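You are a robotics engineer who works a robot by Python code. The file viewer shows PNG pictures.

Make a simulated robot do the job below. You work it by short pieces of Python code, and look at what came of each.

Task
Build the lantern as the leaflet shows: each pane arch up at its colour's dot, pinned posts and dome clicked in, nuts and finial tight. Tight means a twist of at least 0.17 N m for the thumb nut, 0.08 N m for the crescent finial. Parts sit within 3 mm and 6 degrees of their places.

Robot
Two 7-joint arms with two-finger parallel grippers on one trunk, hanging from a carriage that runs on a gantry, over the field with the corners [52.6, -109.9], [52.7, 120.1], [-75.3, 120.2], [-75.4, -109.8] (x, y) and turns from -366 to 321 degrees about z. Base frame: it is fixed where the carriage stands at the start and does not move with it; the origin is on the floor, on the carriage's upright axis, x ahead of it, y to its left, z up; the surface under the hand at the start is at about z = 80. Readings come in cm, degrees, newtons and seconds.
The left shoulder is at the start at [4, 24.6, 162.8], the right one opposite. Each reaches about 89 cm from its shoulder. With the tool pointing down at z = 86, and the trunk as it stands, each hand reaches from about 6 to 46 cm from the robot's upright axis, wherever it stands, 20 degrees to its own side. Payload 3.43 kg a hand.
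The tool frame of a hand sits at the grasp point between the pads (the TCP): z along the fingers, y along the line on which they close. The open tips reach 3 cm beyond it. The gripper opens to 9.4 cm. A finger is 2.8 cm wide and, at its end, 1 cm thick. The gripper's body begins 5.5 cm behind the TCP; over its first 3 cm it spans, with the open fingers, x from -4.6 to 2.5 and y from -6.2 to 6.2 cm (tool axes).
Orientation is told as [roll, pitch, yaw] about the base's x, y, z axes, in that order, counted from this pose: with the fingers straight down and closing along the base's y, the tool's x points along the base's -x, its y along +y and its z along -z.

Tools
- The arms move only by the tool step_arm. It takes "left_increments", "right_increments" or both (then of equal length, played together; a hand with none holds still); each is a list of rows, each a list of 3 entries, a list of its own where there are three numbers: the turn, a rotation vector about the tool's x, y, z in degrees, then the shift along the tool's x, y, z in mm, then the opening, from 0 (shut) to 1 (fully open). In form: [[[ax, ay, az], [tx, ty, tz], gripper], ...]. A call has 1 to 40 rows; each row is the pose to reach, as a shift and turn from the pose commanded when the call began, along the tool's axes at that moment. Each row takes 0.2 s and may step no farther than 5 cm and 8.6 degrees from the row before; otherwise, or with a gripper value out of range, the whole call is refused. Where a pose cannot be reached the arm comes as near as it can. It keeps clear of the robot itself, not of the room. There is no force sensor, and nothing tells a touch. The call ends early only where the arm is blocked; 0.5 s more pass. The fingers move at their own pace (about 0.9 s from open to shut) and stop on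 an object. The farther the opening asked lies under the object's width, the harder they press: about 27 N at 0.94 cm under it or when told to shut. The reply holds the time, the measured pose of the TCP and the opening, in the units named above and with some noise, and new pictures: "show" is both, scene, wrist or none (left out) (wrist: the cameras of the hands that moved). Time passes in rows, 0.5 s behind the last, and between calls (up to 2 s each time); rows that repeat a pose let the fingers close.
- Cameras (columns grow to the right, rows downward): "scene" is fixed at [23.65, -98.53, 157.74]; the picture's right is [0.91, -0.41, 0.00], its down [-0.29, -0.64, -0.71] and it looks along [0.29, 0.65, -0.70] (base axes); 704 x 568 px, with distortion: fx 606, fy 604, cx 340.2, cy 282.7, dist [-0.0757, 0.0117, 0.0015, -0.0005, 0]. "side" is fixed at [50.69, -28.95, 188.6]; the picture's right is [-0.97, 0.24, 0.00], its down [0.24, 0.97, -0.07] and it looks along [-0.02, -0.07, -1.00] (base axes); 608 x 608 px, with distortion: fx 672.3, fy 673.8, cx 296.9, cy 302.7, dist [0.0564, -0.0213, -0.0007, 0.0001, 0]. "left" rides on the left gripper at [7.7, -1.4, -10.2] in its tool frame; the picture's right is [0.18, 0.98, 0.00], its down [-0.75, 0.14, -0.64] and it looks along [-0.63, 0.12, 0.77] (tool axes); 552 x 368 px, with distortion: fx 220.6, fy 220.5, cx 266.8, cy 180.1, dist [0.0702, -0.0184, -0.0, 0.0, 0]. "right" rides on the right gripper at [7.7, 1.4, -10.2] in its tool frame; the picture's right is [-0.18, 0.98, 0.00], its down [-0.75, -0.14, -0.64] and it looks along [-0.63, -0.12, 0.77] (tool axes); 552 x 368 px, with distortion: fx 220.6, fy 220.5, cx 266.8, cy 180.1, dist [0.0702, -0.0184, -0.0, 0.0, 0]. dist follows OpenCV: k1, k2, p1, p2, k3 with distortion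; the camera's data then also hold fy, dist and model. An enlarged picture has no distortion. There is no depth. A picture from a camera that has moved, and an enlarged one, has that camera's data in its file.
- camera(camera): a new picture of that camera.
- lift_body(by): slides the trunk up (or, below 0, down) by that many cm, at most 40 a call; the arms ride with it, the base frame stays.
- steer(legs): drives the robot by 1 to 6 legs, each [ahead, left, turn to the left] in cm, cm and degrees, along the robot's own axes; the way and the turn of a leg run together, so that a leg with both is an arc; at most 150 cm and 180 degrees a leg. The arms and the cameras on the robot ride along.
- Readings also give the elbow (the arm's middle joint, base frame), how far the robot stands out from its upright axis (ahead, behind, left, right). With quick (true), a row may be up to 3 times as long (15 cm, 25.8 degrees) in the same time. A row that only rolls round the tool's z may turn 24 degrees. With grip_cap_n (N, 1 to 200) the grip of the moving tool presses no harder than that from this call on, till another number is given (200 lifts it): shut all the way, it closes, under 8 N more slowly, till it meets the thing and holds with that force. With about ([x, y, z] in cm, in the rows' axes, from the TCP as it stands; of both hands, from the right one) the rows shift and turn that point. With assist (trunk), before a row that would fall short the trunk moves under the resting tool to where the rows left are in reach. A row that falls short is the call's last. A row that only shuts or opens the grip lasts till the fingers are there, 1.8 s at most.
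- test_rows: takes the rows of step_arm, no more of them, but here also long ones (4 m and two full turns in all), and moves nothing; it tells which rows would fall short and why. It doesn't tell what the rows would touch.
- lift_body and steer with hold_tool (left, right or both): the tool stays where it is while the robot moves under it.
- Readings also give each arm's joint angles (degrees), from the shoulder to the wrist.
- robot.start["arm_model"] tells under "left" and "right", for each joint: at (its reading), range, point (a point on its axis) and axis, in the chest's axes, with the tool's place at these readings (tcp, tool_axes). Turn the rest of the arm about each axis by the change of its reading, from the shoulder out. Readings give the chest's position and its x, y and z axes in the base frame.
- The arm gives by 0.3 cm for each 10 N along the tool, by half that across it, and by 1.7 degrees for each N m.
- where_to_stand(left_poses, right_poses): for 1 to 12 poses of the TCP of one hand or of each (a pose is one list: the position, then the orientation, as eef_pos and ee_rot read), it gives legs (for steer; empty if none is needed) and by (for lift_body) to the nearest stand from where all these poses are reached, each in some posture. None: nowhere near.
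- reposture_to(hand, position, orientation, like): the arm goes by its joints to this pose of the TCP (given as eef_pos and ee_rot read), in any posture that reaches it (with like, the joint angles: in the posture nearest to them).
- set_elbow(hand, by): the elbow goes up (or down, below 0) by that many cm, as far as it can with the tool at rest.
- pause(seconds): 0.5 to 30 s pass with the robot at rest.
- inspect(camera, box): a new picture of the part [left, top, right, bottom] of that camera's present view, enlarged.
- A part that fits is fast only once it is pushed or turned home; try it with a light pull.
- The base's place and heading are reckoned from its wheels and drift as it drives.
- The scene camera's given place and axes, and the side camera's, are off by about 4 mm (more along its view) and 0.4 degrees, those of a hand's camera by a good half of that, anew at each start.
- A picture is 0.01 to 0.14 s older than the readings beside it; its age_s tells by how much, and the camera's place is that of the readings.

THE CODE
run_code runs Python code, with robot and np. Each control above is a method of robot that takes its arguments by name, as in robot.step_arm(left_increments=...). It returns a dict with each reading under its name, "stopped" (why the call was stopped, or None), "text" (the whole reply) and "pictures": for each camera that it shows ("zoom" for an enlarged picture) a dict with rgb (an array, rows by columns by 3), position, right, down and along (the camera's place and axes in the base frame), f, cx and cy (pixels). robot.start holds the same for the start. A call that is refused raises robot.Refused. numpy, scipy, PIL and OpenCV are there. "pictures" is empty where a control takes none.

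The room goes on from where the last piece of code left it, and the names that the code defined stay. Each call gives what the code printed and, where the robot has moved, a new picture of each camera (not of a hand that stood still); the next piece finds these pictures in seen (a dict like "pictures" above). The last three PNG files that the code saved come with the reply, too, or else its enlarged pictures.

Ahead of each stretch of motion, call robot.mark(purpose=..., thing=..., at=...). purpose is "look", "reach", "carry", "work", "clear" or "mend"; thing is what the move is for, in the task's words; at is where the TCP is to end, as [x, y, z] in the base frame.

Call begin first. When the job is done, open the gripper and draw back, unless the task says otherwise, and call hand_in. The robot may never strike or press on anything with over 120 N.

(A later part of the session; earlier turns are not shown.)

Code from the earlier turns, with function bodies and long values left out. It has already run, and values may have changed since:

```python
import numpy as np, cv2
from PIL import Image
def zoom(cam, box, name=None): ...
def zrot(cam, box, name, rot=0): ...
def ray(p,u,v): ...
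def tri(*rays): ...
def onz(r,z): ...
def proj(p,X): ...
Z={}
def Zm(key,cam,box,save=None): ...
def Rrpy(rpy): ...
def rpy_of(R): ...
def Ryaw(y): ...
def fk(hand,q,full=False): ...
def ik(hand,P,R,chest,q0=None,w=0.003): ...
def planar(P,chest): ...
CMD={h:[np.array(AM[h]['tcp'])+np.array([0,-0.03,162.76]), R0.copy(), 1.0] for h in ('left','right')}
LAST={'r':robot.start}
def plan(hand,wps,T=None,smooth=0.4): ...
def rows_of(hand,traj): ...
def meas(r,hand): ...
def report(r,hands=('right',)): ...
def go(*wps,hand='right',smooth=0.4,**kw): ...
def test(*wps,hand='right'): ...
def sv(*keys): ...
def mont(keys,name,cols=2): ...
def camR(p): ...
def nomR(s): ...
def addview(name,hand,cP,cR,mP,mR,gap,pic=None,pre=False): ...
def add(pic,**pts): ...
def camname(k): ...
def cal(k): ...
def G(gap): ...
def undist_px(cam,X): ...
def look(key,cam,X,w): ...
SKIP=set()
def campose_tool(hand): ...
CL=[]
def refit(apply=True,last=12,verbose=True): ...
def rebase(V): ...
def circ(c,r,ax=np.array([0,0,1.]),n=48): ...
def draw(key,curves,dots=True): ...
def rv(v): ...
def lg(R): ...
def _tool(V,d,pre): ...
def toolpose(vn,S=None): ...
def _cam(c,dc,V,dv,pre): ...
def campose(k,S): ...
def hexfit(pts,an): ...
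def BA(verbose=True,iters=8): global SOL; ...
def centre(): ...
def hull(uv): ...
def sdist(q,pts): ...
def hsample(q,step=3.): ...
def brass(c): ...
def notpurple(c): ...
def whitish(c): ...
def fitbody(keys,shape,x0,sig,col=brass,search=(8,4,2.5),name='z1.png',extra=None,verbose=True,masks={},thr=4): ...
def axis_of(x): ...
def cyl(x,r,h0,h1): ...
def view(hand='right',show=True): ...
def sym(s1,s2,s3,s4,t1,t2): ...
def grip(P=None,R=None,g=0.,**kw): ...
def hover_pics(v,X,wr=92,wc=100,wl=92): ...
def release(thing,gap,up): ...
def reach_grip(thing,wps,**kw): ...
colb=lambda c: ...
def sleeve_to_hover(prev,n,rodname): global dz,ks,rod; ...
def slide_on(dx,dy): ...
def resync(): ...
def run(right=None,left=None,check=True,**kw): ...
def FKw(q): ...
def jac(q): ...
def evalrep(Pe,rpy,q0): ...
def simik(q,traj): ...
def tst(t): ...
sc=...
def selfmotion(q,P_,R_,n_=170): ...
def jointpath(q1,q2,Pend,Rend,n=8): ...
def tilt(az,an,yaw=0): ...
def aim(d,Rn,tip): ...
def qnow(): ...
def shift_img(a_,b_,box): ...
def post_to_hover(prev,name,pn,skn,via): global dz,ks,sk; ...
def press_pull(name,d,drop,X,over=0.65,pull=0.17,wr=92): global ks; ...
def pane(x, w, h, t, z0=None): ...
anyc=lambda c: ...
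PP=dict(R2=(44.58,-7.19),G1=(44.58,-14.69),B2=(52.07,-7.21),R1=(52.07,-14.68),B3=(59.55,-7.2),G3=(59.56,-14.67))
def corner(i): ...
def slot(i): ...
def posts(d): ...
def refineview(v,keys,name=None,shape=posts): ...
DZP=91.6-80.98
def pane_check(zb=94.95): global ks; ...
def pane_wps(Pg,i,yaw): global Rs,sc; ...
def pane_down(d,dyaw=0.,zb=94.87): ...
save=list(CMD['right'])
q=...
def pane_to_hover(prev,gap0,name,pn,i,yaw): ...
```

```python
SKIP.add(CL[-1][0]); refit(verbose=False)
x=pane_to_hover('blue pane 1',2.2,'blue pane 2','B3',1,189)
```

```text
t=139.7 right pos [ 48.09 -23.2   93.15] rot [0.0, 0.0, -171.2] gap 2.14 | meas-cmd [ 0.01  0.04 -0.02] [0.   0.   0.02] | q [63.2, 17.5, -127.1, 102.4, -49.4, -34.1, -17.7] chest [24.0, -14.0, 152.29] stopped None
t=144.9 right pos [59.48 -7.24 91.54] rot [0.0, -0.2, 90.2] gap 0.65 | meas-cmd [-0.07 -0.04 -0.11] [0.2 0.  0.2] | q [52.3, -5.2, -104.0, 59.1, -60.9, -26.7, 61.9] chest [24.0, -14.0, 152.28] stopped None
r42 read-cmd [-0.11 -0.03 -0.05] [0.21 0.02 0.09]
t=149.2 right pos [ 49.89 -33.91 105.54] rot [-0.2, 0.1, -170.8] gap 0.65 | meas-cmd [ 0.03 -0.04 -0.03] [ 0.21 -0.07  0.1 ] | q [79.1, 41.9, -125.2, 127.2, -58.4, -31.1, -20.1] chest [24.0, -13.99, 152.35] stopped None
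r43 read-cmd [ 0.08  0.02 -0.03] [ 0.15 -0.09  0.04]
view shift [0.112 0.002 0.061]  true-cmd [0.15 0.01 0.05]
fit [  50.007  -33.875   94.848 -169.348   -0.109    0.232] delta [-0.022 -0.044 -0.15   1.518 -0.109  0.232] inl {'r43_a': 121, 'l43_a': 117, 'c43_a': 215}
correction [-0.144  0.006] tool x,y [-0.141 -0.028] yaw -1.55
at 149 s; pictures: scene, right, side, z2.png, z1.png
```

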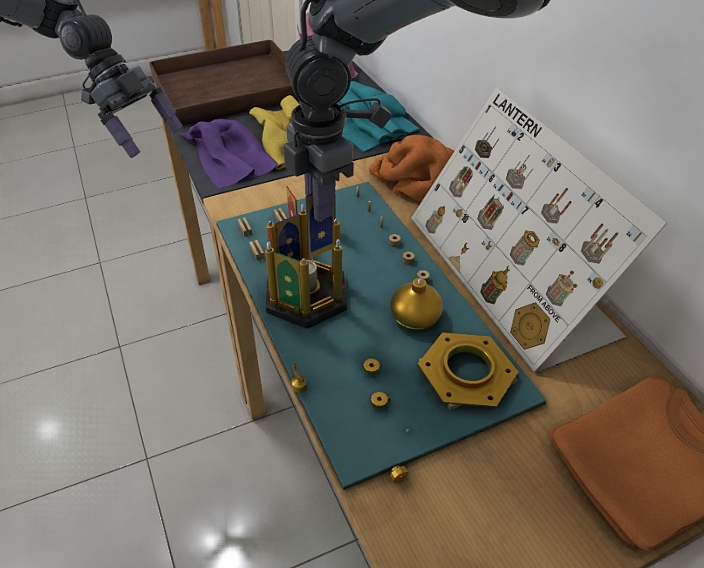

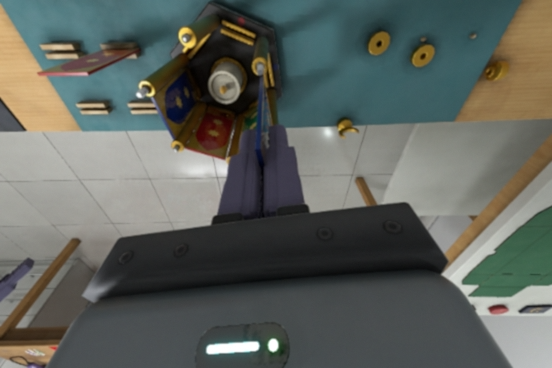

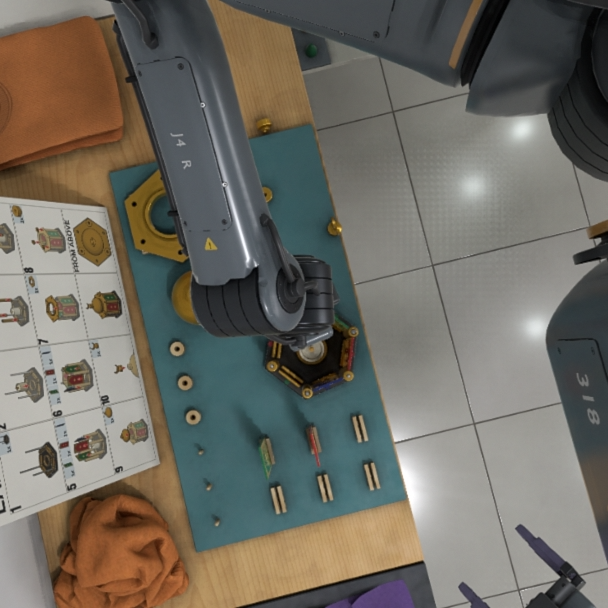

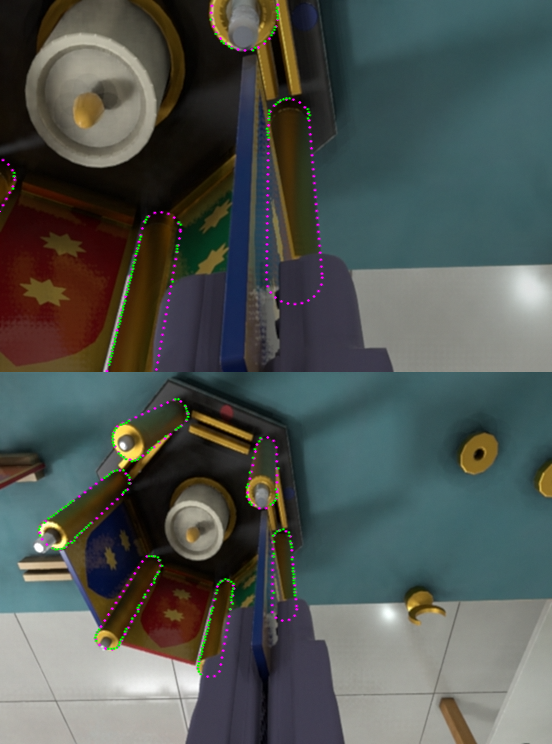

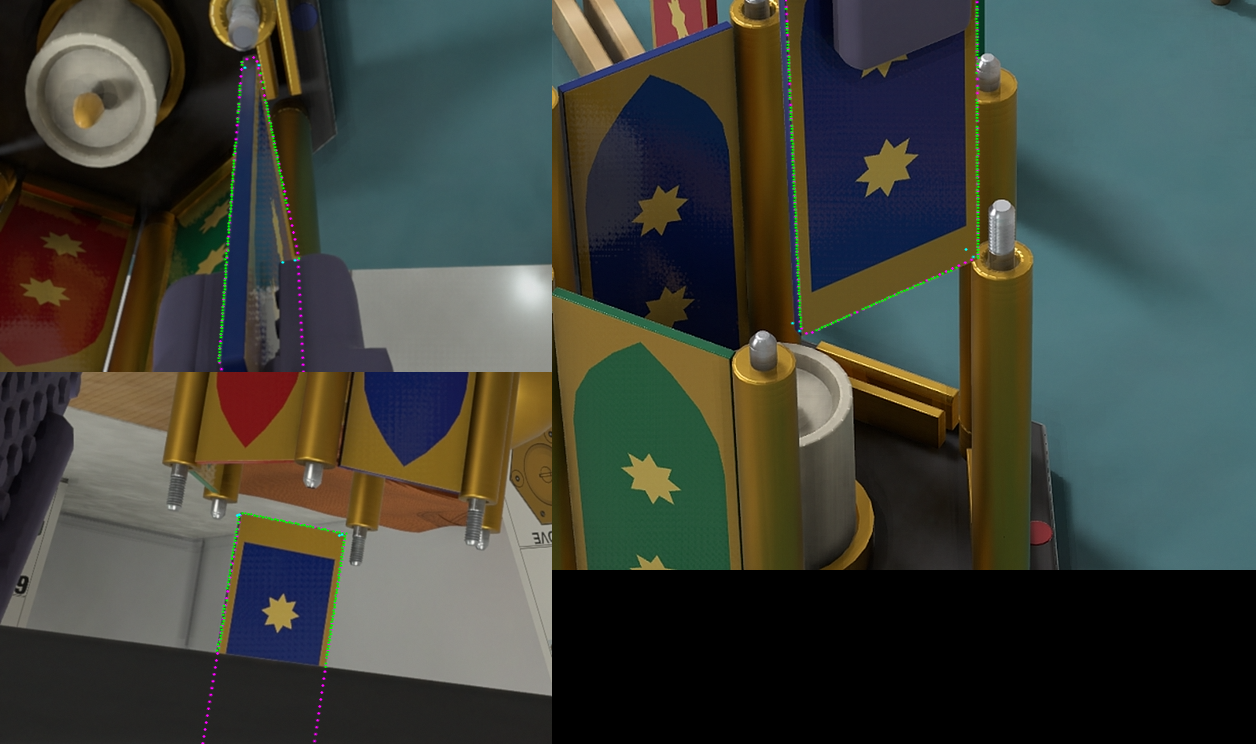

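```python
pane_down([-0.1,-0.005],-0.3,94.87)
```

```text
t=152.6 right pos [ 49.92 -33.78  93.91] rot [0.0, 0.1, -171.3] gap 0.65 | meas-cmd [ 0.16  0.09 -0.04] [ 0.02 -0.1  -0.1 ] | q [63.4, 38.0, -125.4, 108.0, -43.6, -34.4, -36.5] chest [24.0, -14.0, 152.29] stopped None
r44 read-cmd [ 0.06 -0.01 -0.  ] [ 0.   -0.08 -0.16]
t=153.6 right pos [ 49.8  -33.84  93.29] rot [-0.1, 0.0, -171.3] gap 0.65 | meas-cmd [0.04 0.03 0.12] [ 0.1   0.02 -0.1 ] | q [62.6, 37.5, -125.5, 106.7, -42.7, -34.2, -37.3] chest [24.01, -14.01, 152.3] stopped None
r45 read-cmd [0.02 0.04 0.08] [ 0.05  0.01 -0.15]
z1.png tile 552 372
at 154 s; pictures: scene, right, side, z1.png, z2.png
```

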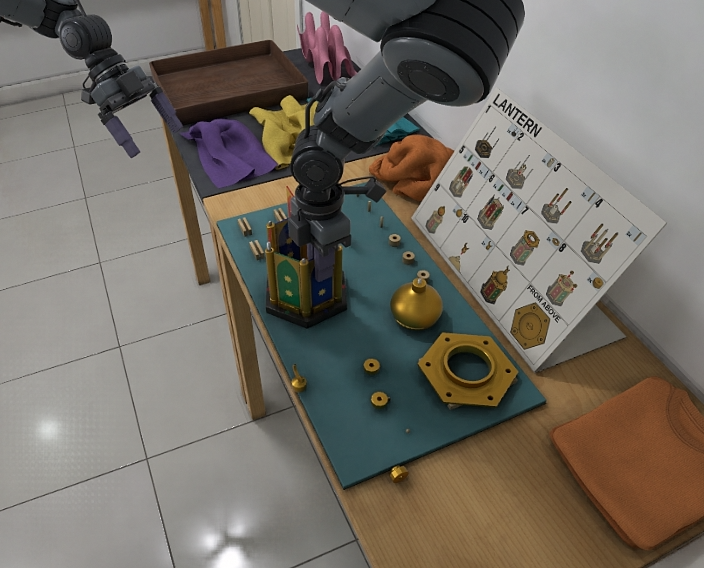

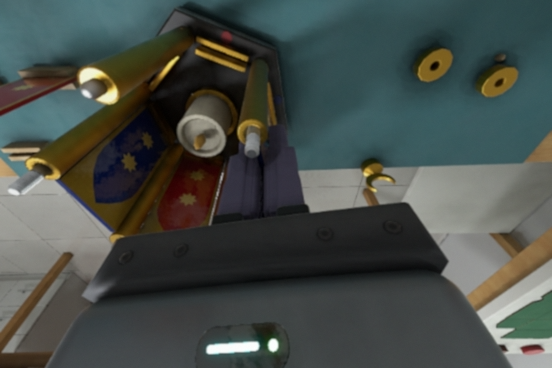

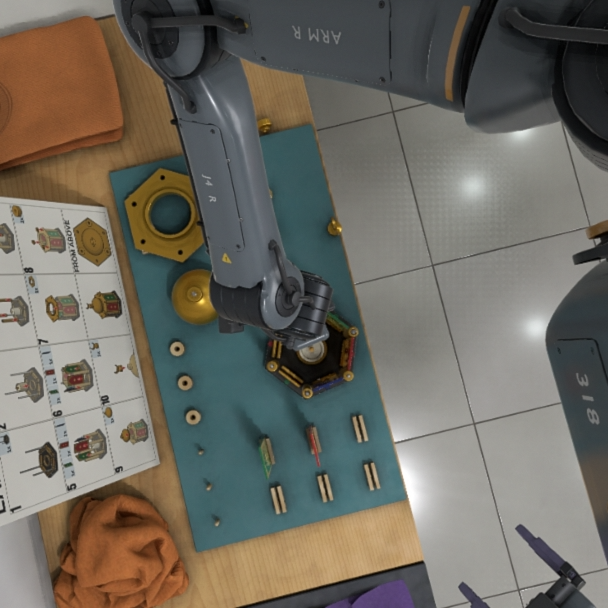

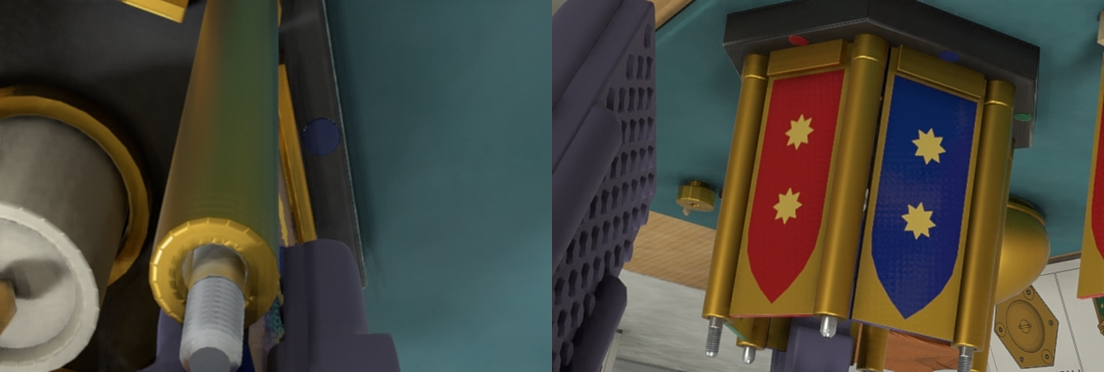

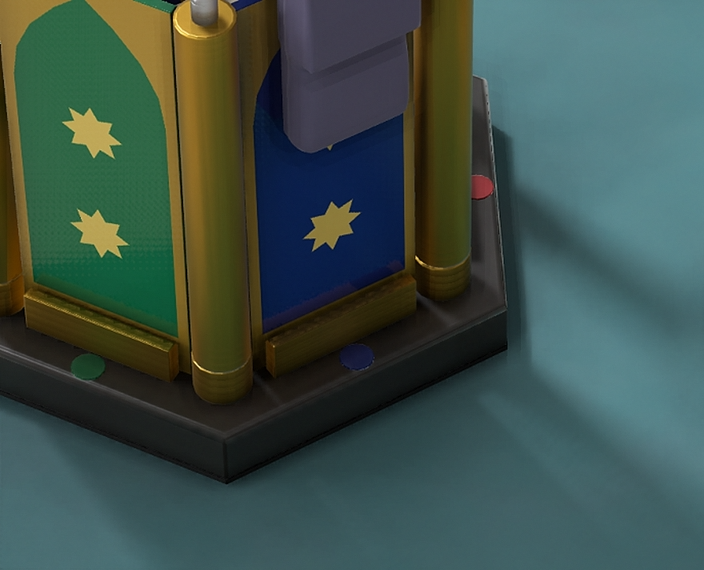

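```python
SKIP.add(CL[-1][0])
x=pane_to_hover('blue pane 2',2.2,'red pane 2','R1',2,69)
```

```text
t=154.4 right pos [ 49.88 -33.76  93.12] rot [-0.1, -0.1, -171.3] gap 2.15 | meas-cmd [ 0.12  0.11 -0.05] [ 0.08  0.11 -0.1 ] | q [62.5, 37.5, -125.5, 106.5, -42.7, -34.0, -37.4] chest [24.0, -14.0, 152.29] stopped None
t=159.6 right pos [ 52.16 -14.77  91.7 ] rot [0.1, -0.1, 90.2] gap 0.65 | meas-cmd [ 0.09 -0.09  0.05] [0.1 0.1 0.2] | q [52.3, 9.1, -109.8, 84.2, -59.5, -34.2, 72.2] chest [24.0, -14.0, 152.3] stopped None
r46 read-cmd [ 0.02 -0.1   0.03] [0.03 0.11 0.14]
t=162.6 right pos [ 54.11 -30.48 105.49] rot [0.0, 0.0, 69.4] gap 0.65 | meas-cmd [ 0.09  0.01 -0.08] [0.  0.  0.3] | q [76.9, 36.7, -117.8, 120.0, -62.9, -26.4, 100.3] chest [24.0, -14.0, 152.35] stopped None
r47 read-cmd [ 0.03  0.02 -0.11] [ 0.07 -0.02  0.23]
view shift [-0.015 -0.071  0.091]  true-cmd [-0.   -0.06  0.04]
fit [ 54.045 -30.461  94.824  69.513   0.105  -0.15 ] delta [ 0.019  0.075 -0.164  0.179  0.105 -0.15 ] inl {'r47_a': 138, 'l47_a': 123, 'c47_a': 222}
correction [-0.021 -0.028] tool x,y [0.033 0.01 ] yaw -0.41
at 163 s; pictures: scene, right, side, z2.png, z1.png
```

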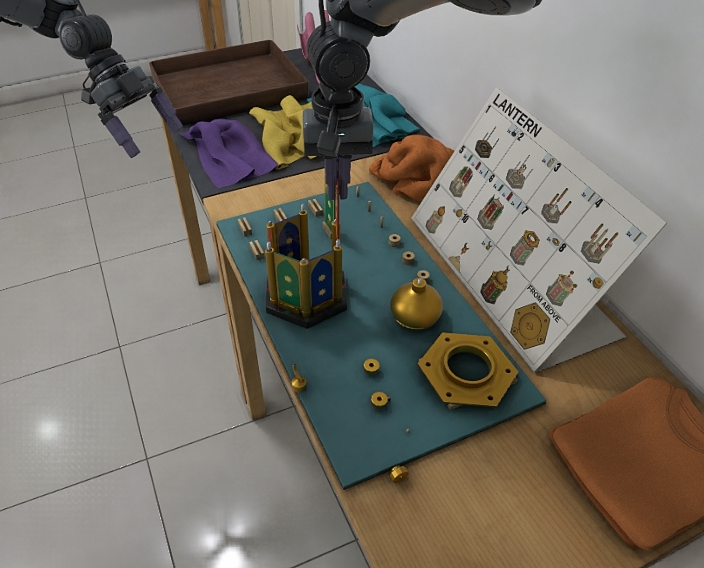

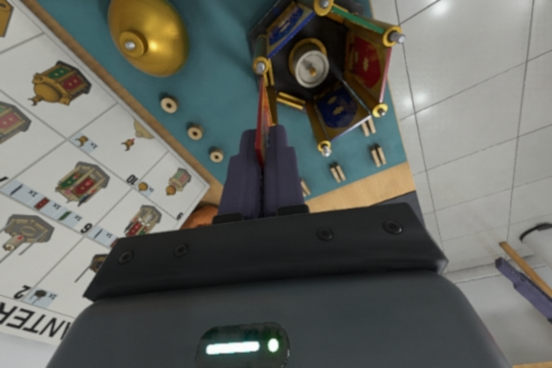

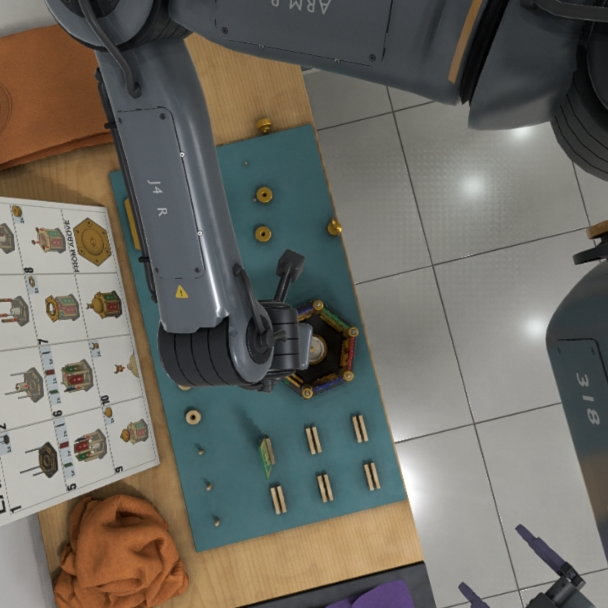

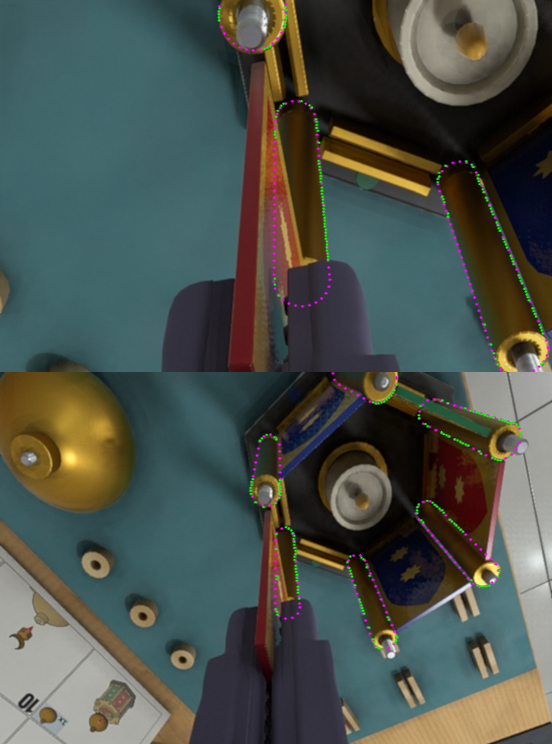

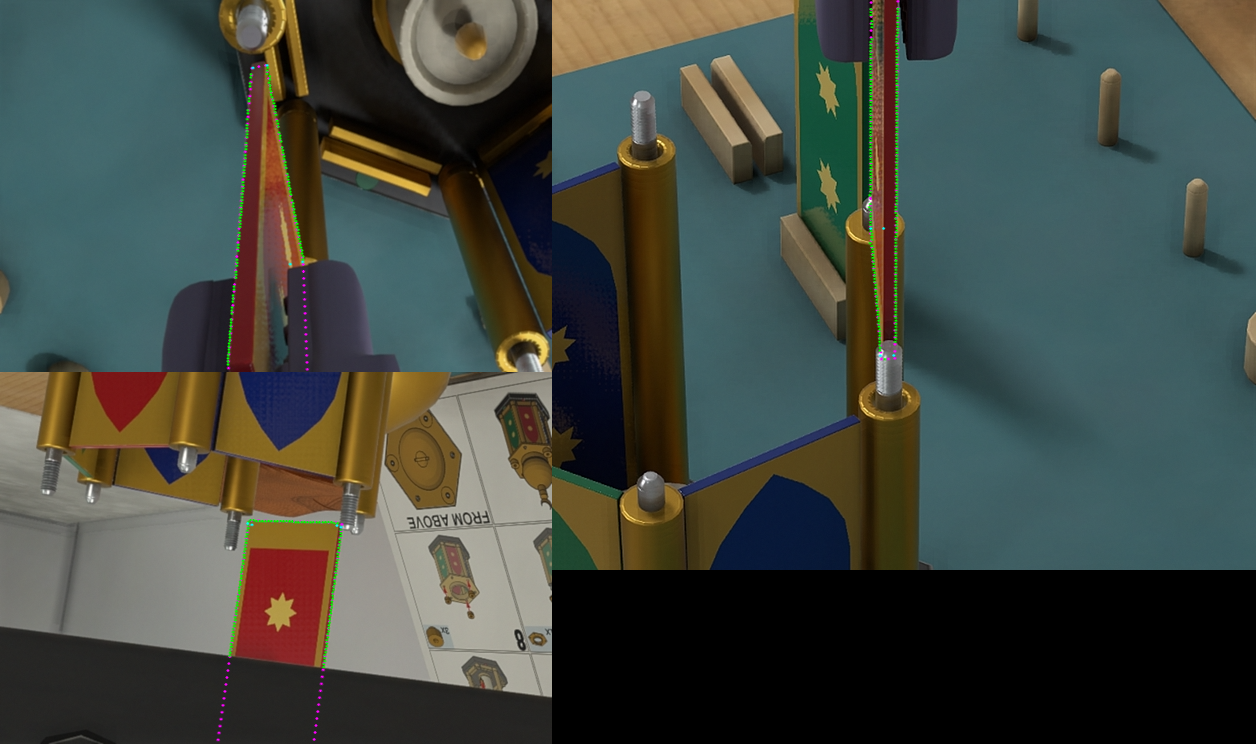

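```python
pane_down([-0.02,-0.03],-0.3,94.85); SKIP.add(CL[-1][0])
x=pane_to_hover('red pane 2',2.2,'green pane 2','G3',3,129)
```

```text
t=165.8 right pos [ 54.05 -30.47  93.92] rot [0.1, -0.2, 68.9] gap 0.65 | meas-cmd [ 0.05  0.05 -0.05] [0.22 0.02 0.1 ] | q [64.3, 31.7, -121.9, 101.4, -47.7, -29.6, 85.9] chest [24.18, -13.99, 152.31] stopped None
r48 read-cmd [ 0.04  0.03 -0.09] [ 0.16 -0.01  0.03]
t=166.8 right pos [ 54.02 -30.59  93.27] rot [0.1, -0.1, 68.9] gap 0.65 | meas-cmd [ 0.02 -0.07  0.08] [0.13 0.06 0.1 ] | q [63.6, 31.2, -122.0, 100.1, -46.9, -29.4, 85.1] chest [24.18, -14.01, 152.32] stopped None
r49 read-cmd [-0.01 -0.09  0.07] [0.08 0.03 0.09]
z1.png tile 552 372
t=167.6 right pos [ 54.11 -30.59  93.08] rot [0.1, -0.1, 68.9] gap 2.16 | meas-cmd [ 0.11 -0.07 -0.11] [0.13 0.06 0.1 ] | q [63.5, 31.2, -122.0, 99.9, -46.9, -29.4, 85.0] chest [24.18, -14.0, 152.3] stopped None
t=170.9 right pos [ 59.58 -14.45  91.58] rot [-0.2, 0.0, 89.9] gap 0.66 | meas-cmd [ 0.02  0.22 -0.07] [-0.  -0.2 -0.1] | q [62.7, 2.7, -120.4, 74.0, -52.7, -18.2, 72.9] chest [24.18, -14.0, 152.3] stopped None
r50 read-cmd [-0.03  0.1  -0.03] [-0.12 -0.14 -0.1 ]
t=173.8 right pos [ 53.29 -25.09 105.61] rot [-0.1, -0.1, 129.2] gap 0.66 | meas-cmd [0.11 0.11 0.04] [ 0.14 -0.01  0.1 ] | q [81.5, 23.5, -123.4, 118.2, -59.8, -23.6, 51.6] chest [24.01, -13.93, 152.48] stopped None
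r51 read-cmd [0.1  0.09 0.02] [ 0.1  -0.02  0.06]
view shift [ 0.093 -0.06   0.03 ]  true-cmd [ 0.14 -0.02  0.04]
fit [ 53.288 -25.185  94.82  129.438   0.108  -0.122] delta [-0.035  0.008 -0.171  0.281  0.108 -0.122] inl {'r51_a': 128, 'l51_a': 60, 'c51_a': 237}
correction [-0.111 -0.011] tool x,y [-0.062  0.093] yaw -0.34
at 174 s; pictures: scene, right, side, z2.png, z1.png
```

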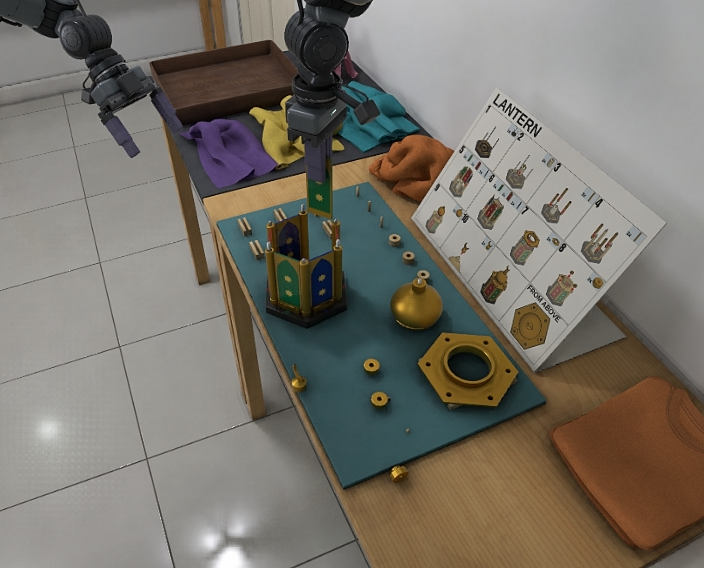

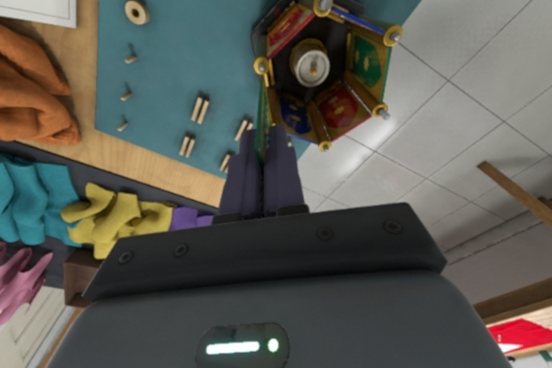

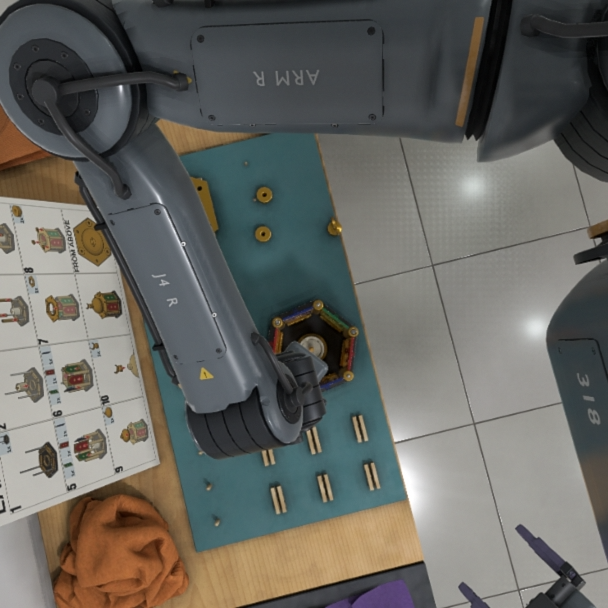

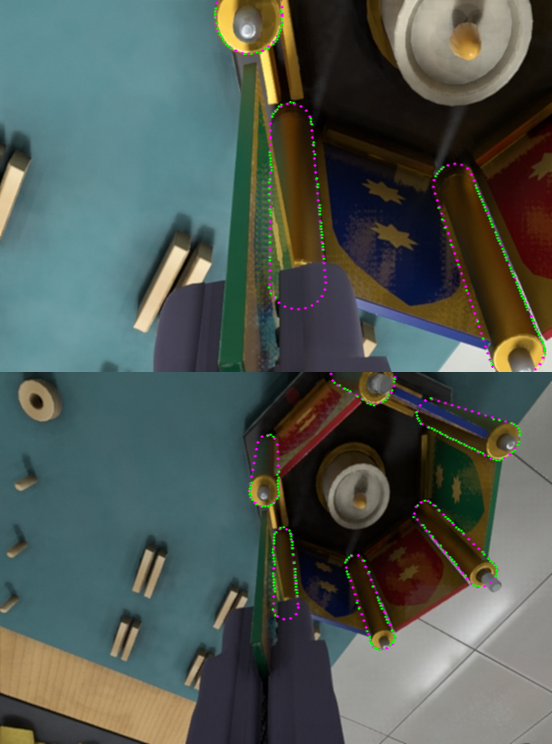

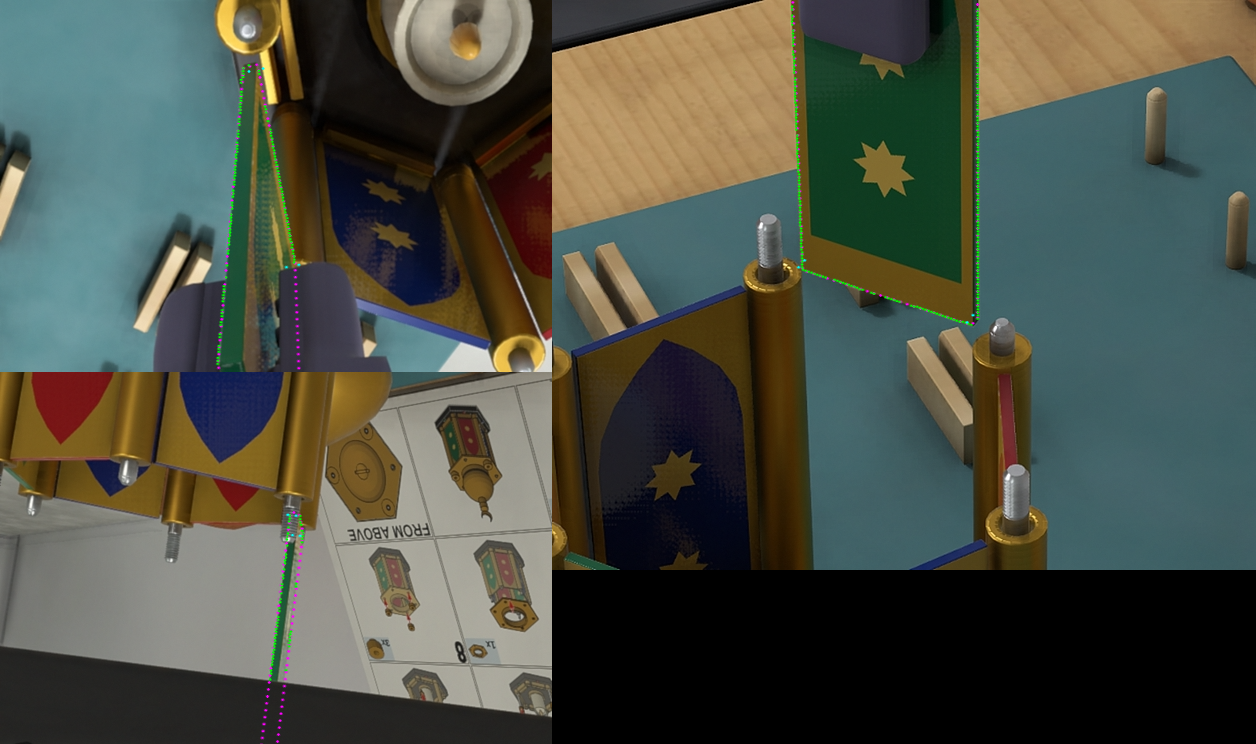

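```python
pane_down([-0.1,-0.01],-0.3,94.85); SKIP.add(CL[-1][0])
hc=SOL['hex'][1]; PC0=np.array([hc[0].real,hc[0].imag]); print(hc,SOL['p']['h1'],SOL['p']['platering'])
zp=SOL['p']['h1'][2]; zr=SOL['p']['platering'][2]
def hexpts(c,R_,an,z): return np.array([[c[0]+R_*np.cos(np.radians(an+60*i)),c[1]+R_*np.sin(np.radians(an+60*i)),z] for i in range(6)])
cv=[circ(np.r_[PC0,zr],3.8),circ(np.r_[PC0,zr],3.35),circ(np.r_[PC0,zp],3.8),np.vstack([hexpts(PC0,7.75,hc[2],zp),hexpts(PC0,7.75,hc[2],zp-0.4)])]
mont([draw('c_dp',cv),draw('s_pl',cv)],'z3.png')
```

```text
t=177.1 right pos [ 53.09 -25.22  94.05] rot [-0.1, -0.1, 129.1] gap 0.66 | meas-cmd [ 0.01 -0.01  0.08] [ 0.14 -0.01  0.3 ] | q [67.0, 20.9, -126.1, 100.0, -48.5, -28.2, 36.4] chest [23.88, -13.97, 152.3] stopped None
r52 read-cmd [ 0.01 -0.01  0.06] [ 0.12 -0.01  0.28]
t=178.1 right pos [ 53.09 -25.11  93.26] rot [-0.1, -0.1, 129.2] gap 0.66 | meas-cmd [0.01 0.1  0.07] [ 0.14 -0.01  0.4 ] | q [66.2, 20.6, -126.3, 98.7, -47.7, -28.2, 35.6] chest [23.88, -13.97, 152.31] stopped None
r53 read-cmd [-0.02  0.09  0.02] [0.12 0.03 0.32]
z1.png tile 552 372
(np.complex128(65.68042257680293-54.59234924949344j), np.float64(6.19939456181058), np.float64(90.12472335803838)) [ 65.666 -48.394  82.218] [ 65.706 -54.615  83.309]
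z3.png tile 704 608
at 178 s; pictures: scene, right, side, z1.png, z2.png, z3.png
```

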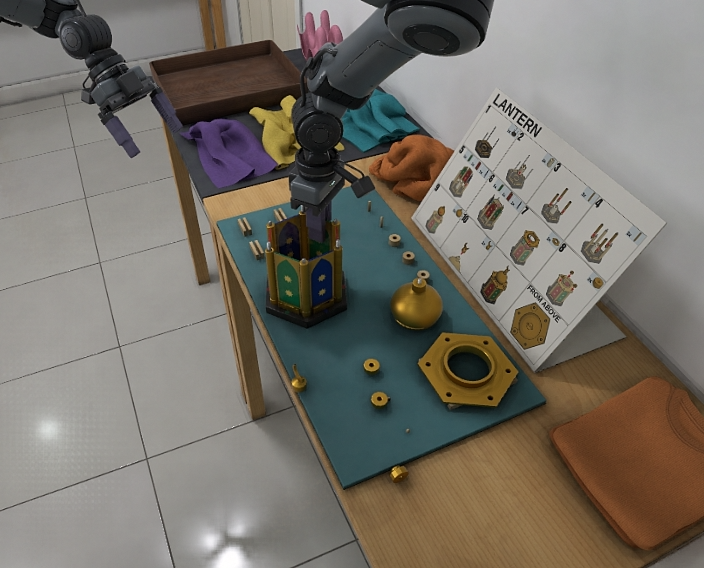

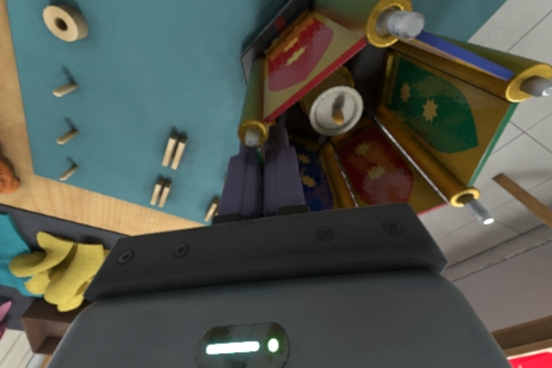

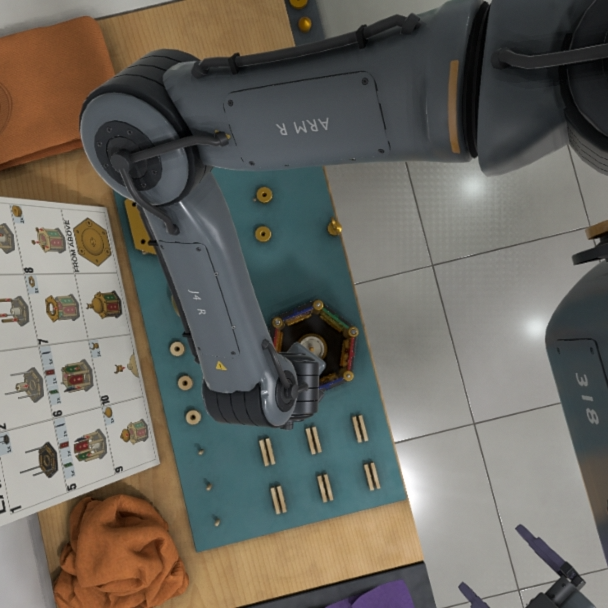

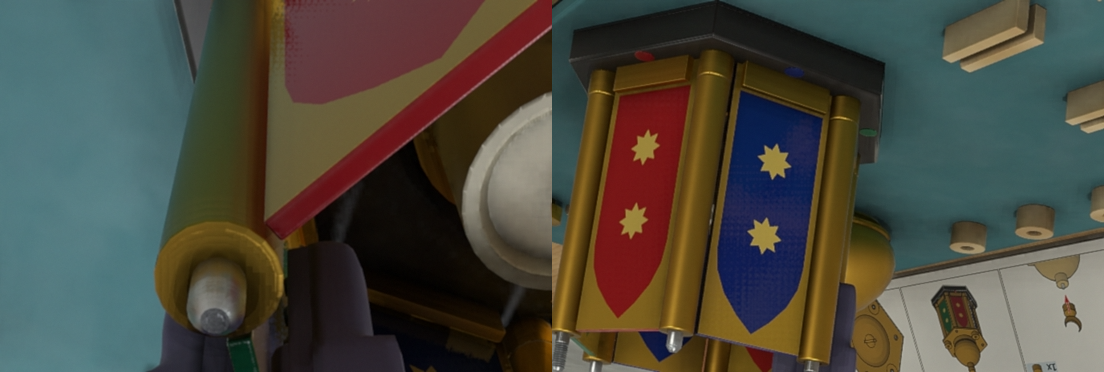

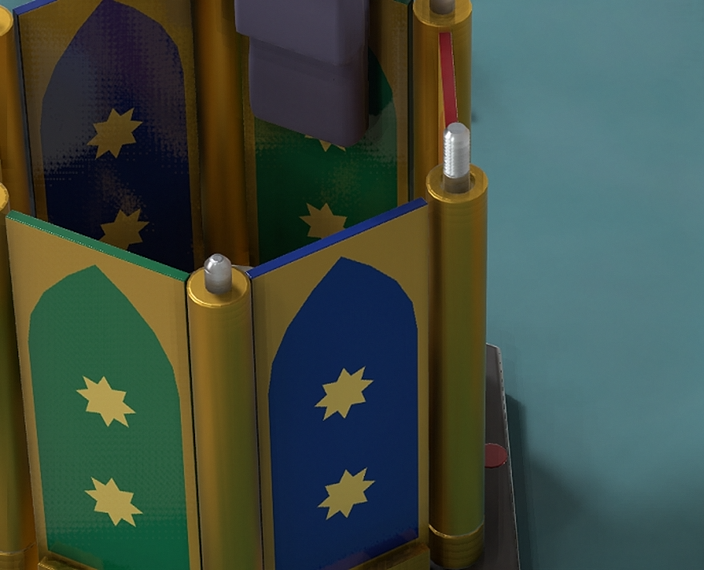

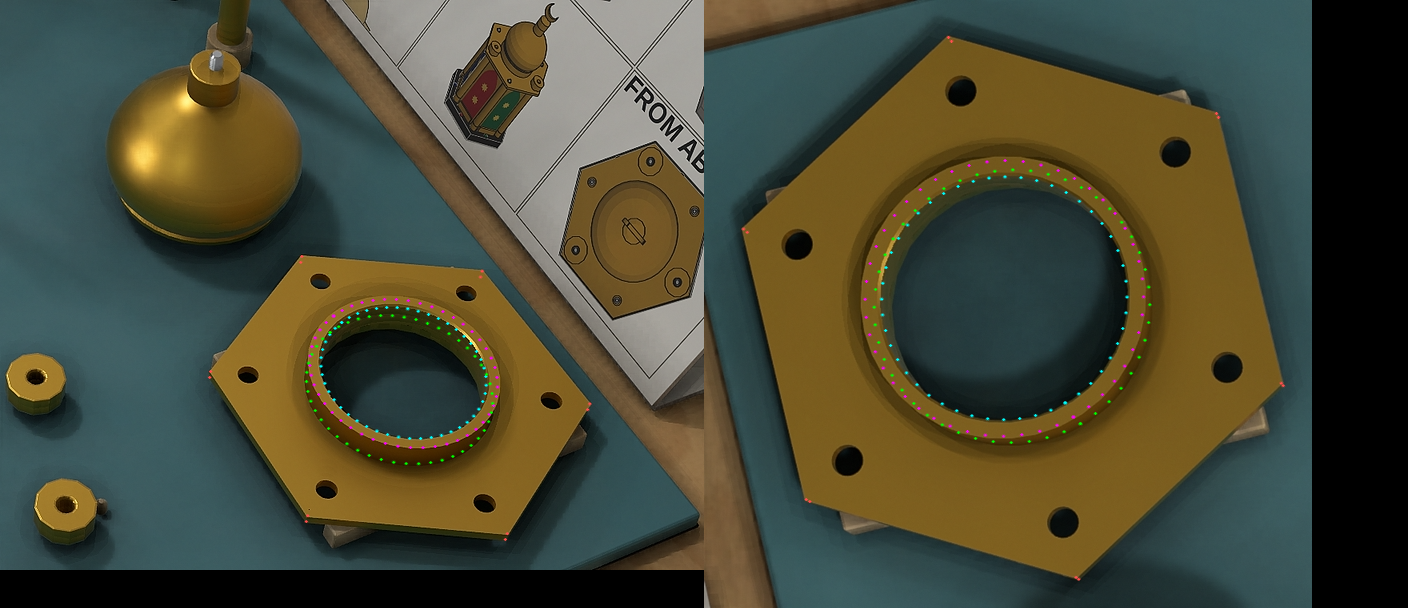

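```python
def fingers(vn,gap,zt=3.0):
    P,R=toolpose(vn); out=[]
    for s in (-1,1):
        for yy in (gap/2,gap/2+1.0):
            out+= [P+R@[a_,s*yy,zt] for a_ in np.linspace(-1.4,1.4,8)]
    return [np.array(out)]
def crop(im,k,X,w=150,s=2):
    u,v=proj(cal(k),X)[0].astype(int); im=np.pad(im,((w,w),(w,w),(0,0))); return cv2.resize(im[v:v+2*w,u:u+2*w],None,fx=s,fy=s,interpolation=cv2.INTER_CUBIC)
ims=[]
for k,vn,g in (('l4_a','r4',3.68),('c4_a','r4',3.68),('c47_a','r47',0.65),('c6_a','r6',3.4),('r6_a','r6',3.4),('c45_a','r45',0.65)):
    P,R=toolpose(vn); ims.append(crop(draw(k,fingers(vn,g)),k,P+R@[0,0,2.5],110))
mont(ims,'z1.png',3)
```

```text
z1.png tile 440 440
at 178 s; pictures: z1.png
```

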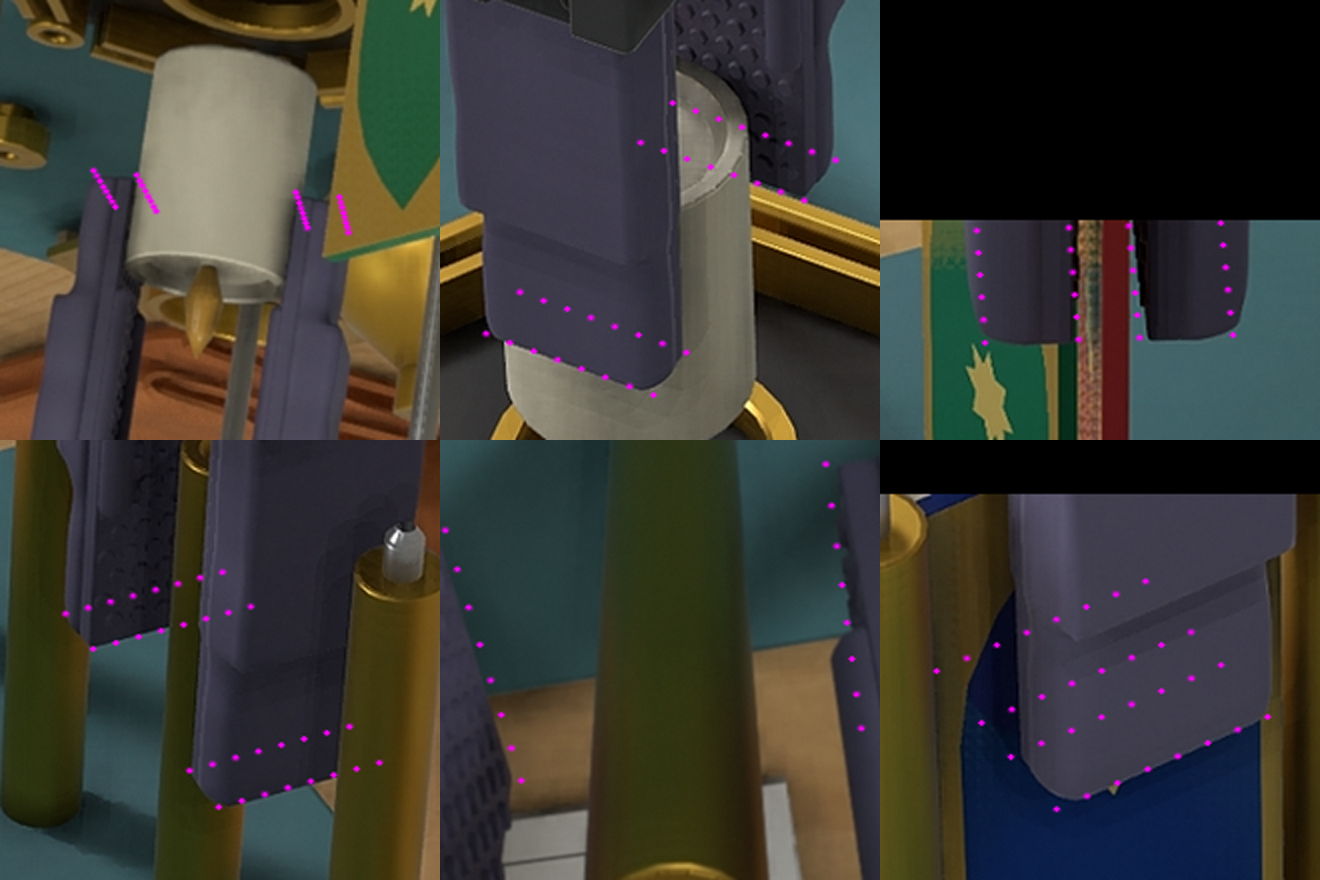

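```python
refit(verbose=False)
P,R,_=CMD['right']; Pg=np.r_[PC0,85.38]; Rg=Ryaw(150.12); C0=centre(); Rs=Ryaw(SOL['hex'][0][2]+300)
w1=[dict(P=np.r_[P[:2],100.8],v=16),dict(P=np.r_[Pg[:2]+[-3,6],99.],R=Rg,g=1.0),dict(P=np.r_[Pg[:2],92],v=18),dict(P=np.r_[Pg[:2],87.5],v=10),dict(P=Pg,v=5)]
H=np.r_[C0,96.4+(85.38-81.82)]
w2=[dict(P=Pg+[0,0,2],v=5),dict(P=Pg+[0,0,11],v=14),dict(P=np.r_[Pg[:2]+[-3.5,5.5],101.5],v=16),dict(P=H+[0,0,1.6],R=Rs,v=16),dict(P=H,v=4)]
t=plan('right',w1+w2+[dict(P=H-[0,0,2.2])]); tx=tst(t); print(tx); print(simik(qnow(),t)[::4].round(0))
assert 'fall short' not in tx
release('green pane 2',2.2,8)
r=reach_grip('top plate',w1); v=view()
look(v+'_a','right',np.r_[PC0,83],260); look('c'+v[1:]+'_a','scene',np.r_[PC0,84],130); sv(v+'_a','c'+v[1:]+'_a')
```

```text
every row is in reach
[[  67.   21. -126.  100.  -49.  -28.   37.]
 [  77.   33. -127.  111.  -51.  -25.   29.]
 [  83.   49. -135.   99.  -40.  -12.  -11.]
 [  71.   43. -137.   73.  -29.    1.  -23.]
 [  64.   38. -136.   63.  -26.    5.  -23.]
 [  77.   47. -137.   80.  -33.   -0.  -23.]
 [  87.   52. -136.  104.  -43.  -12.  -12.]
 [  81.   43. -132.  116.  -48.  -25.   17.]
 [  74.   29. -127.  119.  -55.  -33.   45.]]
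t=179.0 right pos [ 53.08 -25.17  93.11] rot [-0.1, -0.1, 128.9] gap 2.14 | meas-cmd [-0.02  0.01 -0.07] [ 0.06 -0.    0.01] | q [66.0, 20.5, -126.2, 98.5, -47.8, -28.2, 35.8] chest [23.88, -13.97, 152.3] stopped None
t=184.2 right pos [ 65.66 -54.49  85.43] rot [-0.1, 0.1, 150.0] gap 7.76 | meas-cmd [-0.02  0.1   0.05] [ 0.04 -0.14 -0.12] | q [57.6, 39.8, -122.6, 59.3, -31.7, 1.4, -31.6] chest [23.97, -14.08, 152.37] stopped None
r54 read-cmd [-0.07  0.    0.04] [-0.02 -0.15 -0.17]
at 184 s; pictures: scene, right, side, z1.png, z2.png
```

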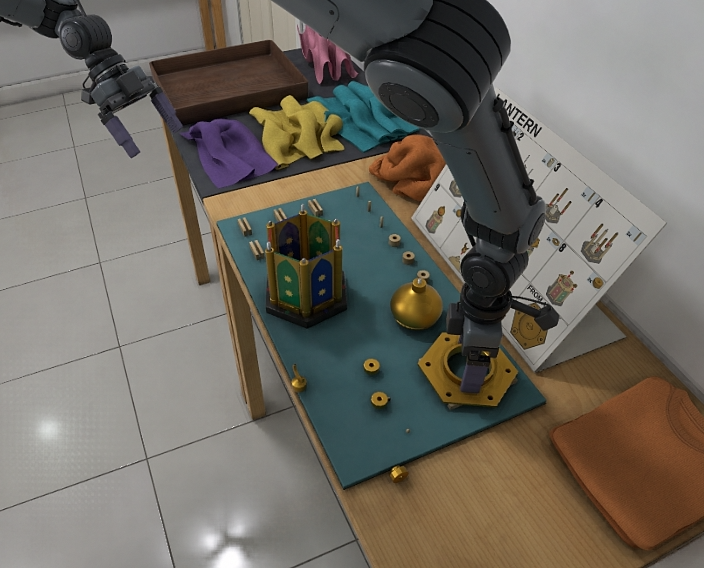

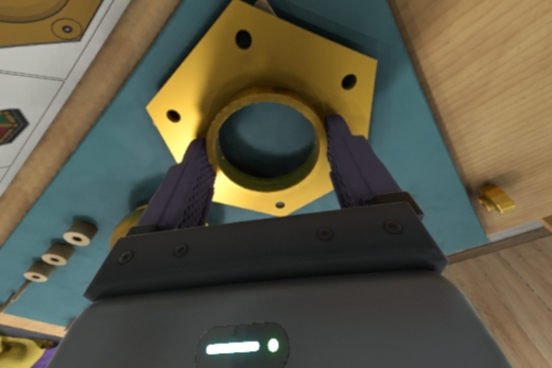

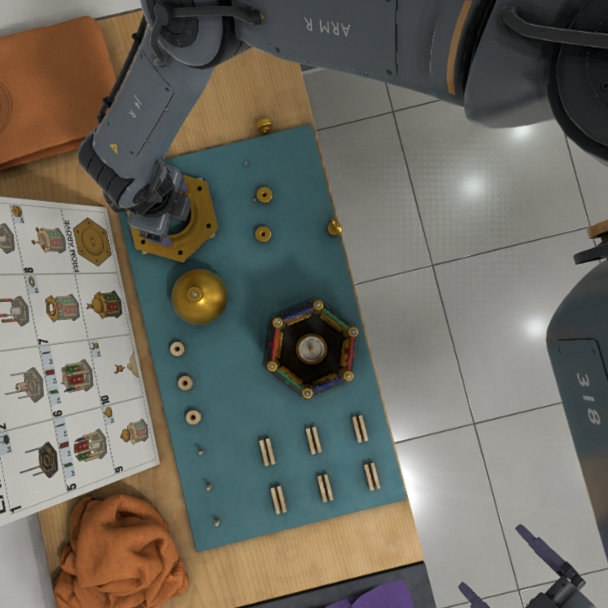

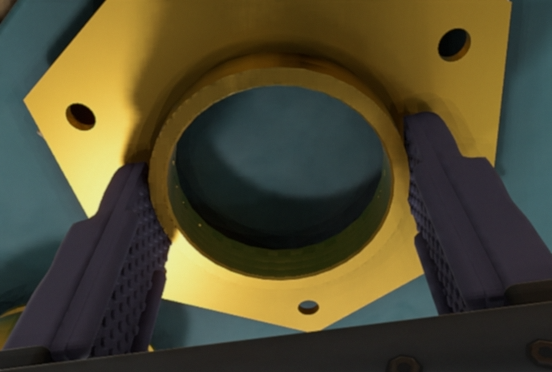

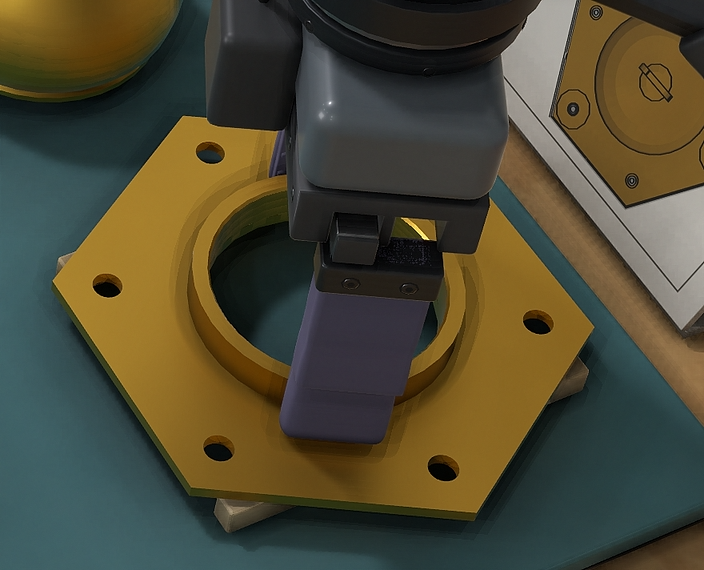

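```python
look('s54_l','side',np.r_[C0,94],105); look('c54_l','scene',np.r_[C0,94],105); look('l54_l','left',np.r_[C0,92],92)
tips=np.array([np.r_[corner(i),95.94 if i%2==0 else 95.0] for i in range(6)])
ptop=[]
for i in range(6):
    c_,an=slot(i); t_=np.array([-np.sin(np.radians(an)),np.cos(np.radians(an))]); ptop+=[np.r_[c_+s*t_,94.15] for s in np.linspace(-2.2,2.2,7)]
for j,k in enumerate(('s54_l','c54_l','l54_l')): Image.fromarray(draw(k,[np.vstack([circ(t_,0.2,n=10) for t_ in tips]),np.array(ptop)])).save(f'z{j+1}.png')
```

```text
at 184 s; pictures: z1.png, z2.png, z3.png
```

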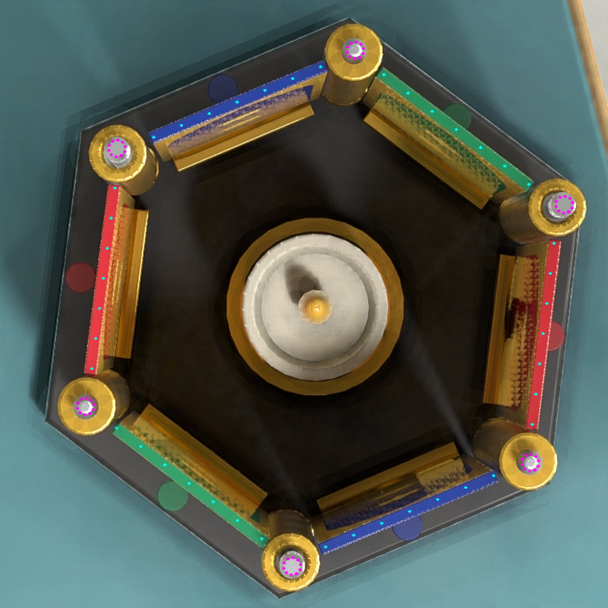

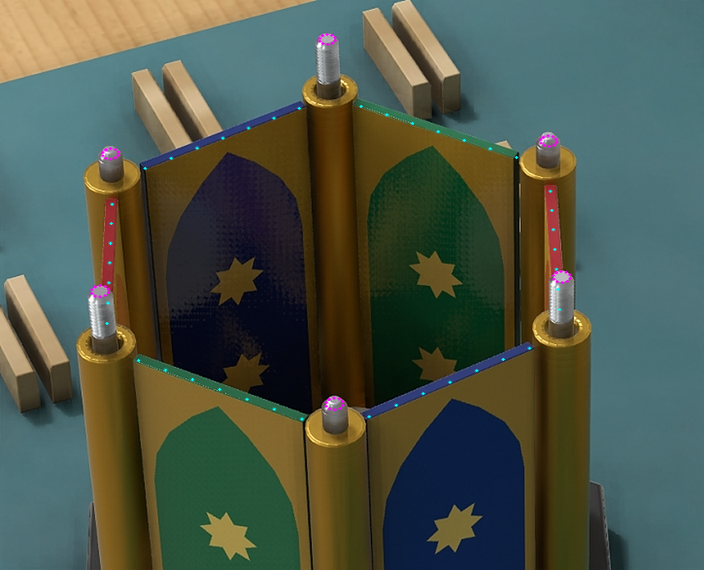

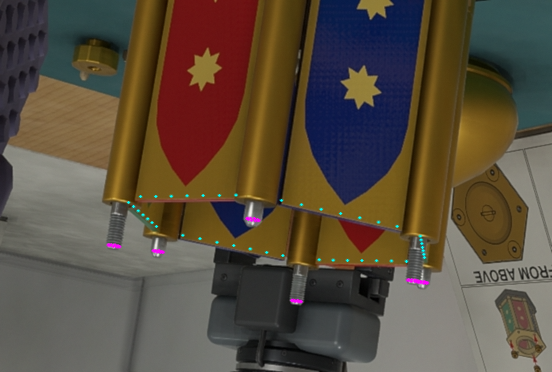

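```python
robot.mark(purpose='carry',thing='top plate',at=np.r_[C0,94.26+3.56].round(2).tolist())
r=go(*w2); v=view(); n_=v[1:]
look(v+'_a','right',np.r_[corner(2),96.5],92); look(v+'_b','right',np.r_[corner(1),96.5],92); look(v+'_c','right',np.r_[corner(3),96.5],92)
look('c'+n_+'_a','scene',np.r_[C0,96],125); look('l'+n_+'_a','left',np.r_[C0,95],100)
mont([v+'_a',v+'_b',v+'_c','l'+n_+'_a'],'z1.png'); Image.fromarray(Z['c'+n_+'_a']['rgb']).save('z2.png')
```

```text
t=188.5 right pos [ 49.11 -28.47  99.97] rot [0.2, -0.4, 129.3] gap 7.76 | meas-cmd [0.09 0.11 0.01] [0.18 0.41 0.2 ] | q [62.3, 34.3, -113.7, 116.1, -62.5, -37.1, 38.4] chest [24.06, -14.02, 152.35] stopped None
r55 read-cmd [ 0.04  0.07 -0.01] [0.1  0.35 0.09]
z1.png tile 552 372
at 189 s; pictures: scene, right, side, z1.png, z2.png
```

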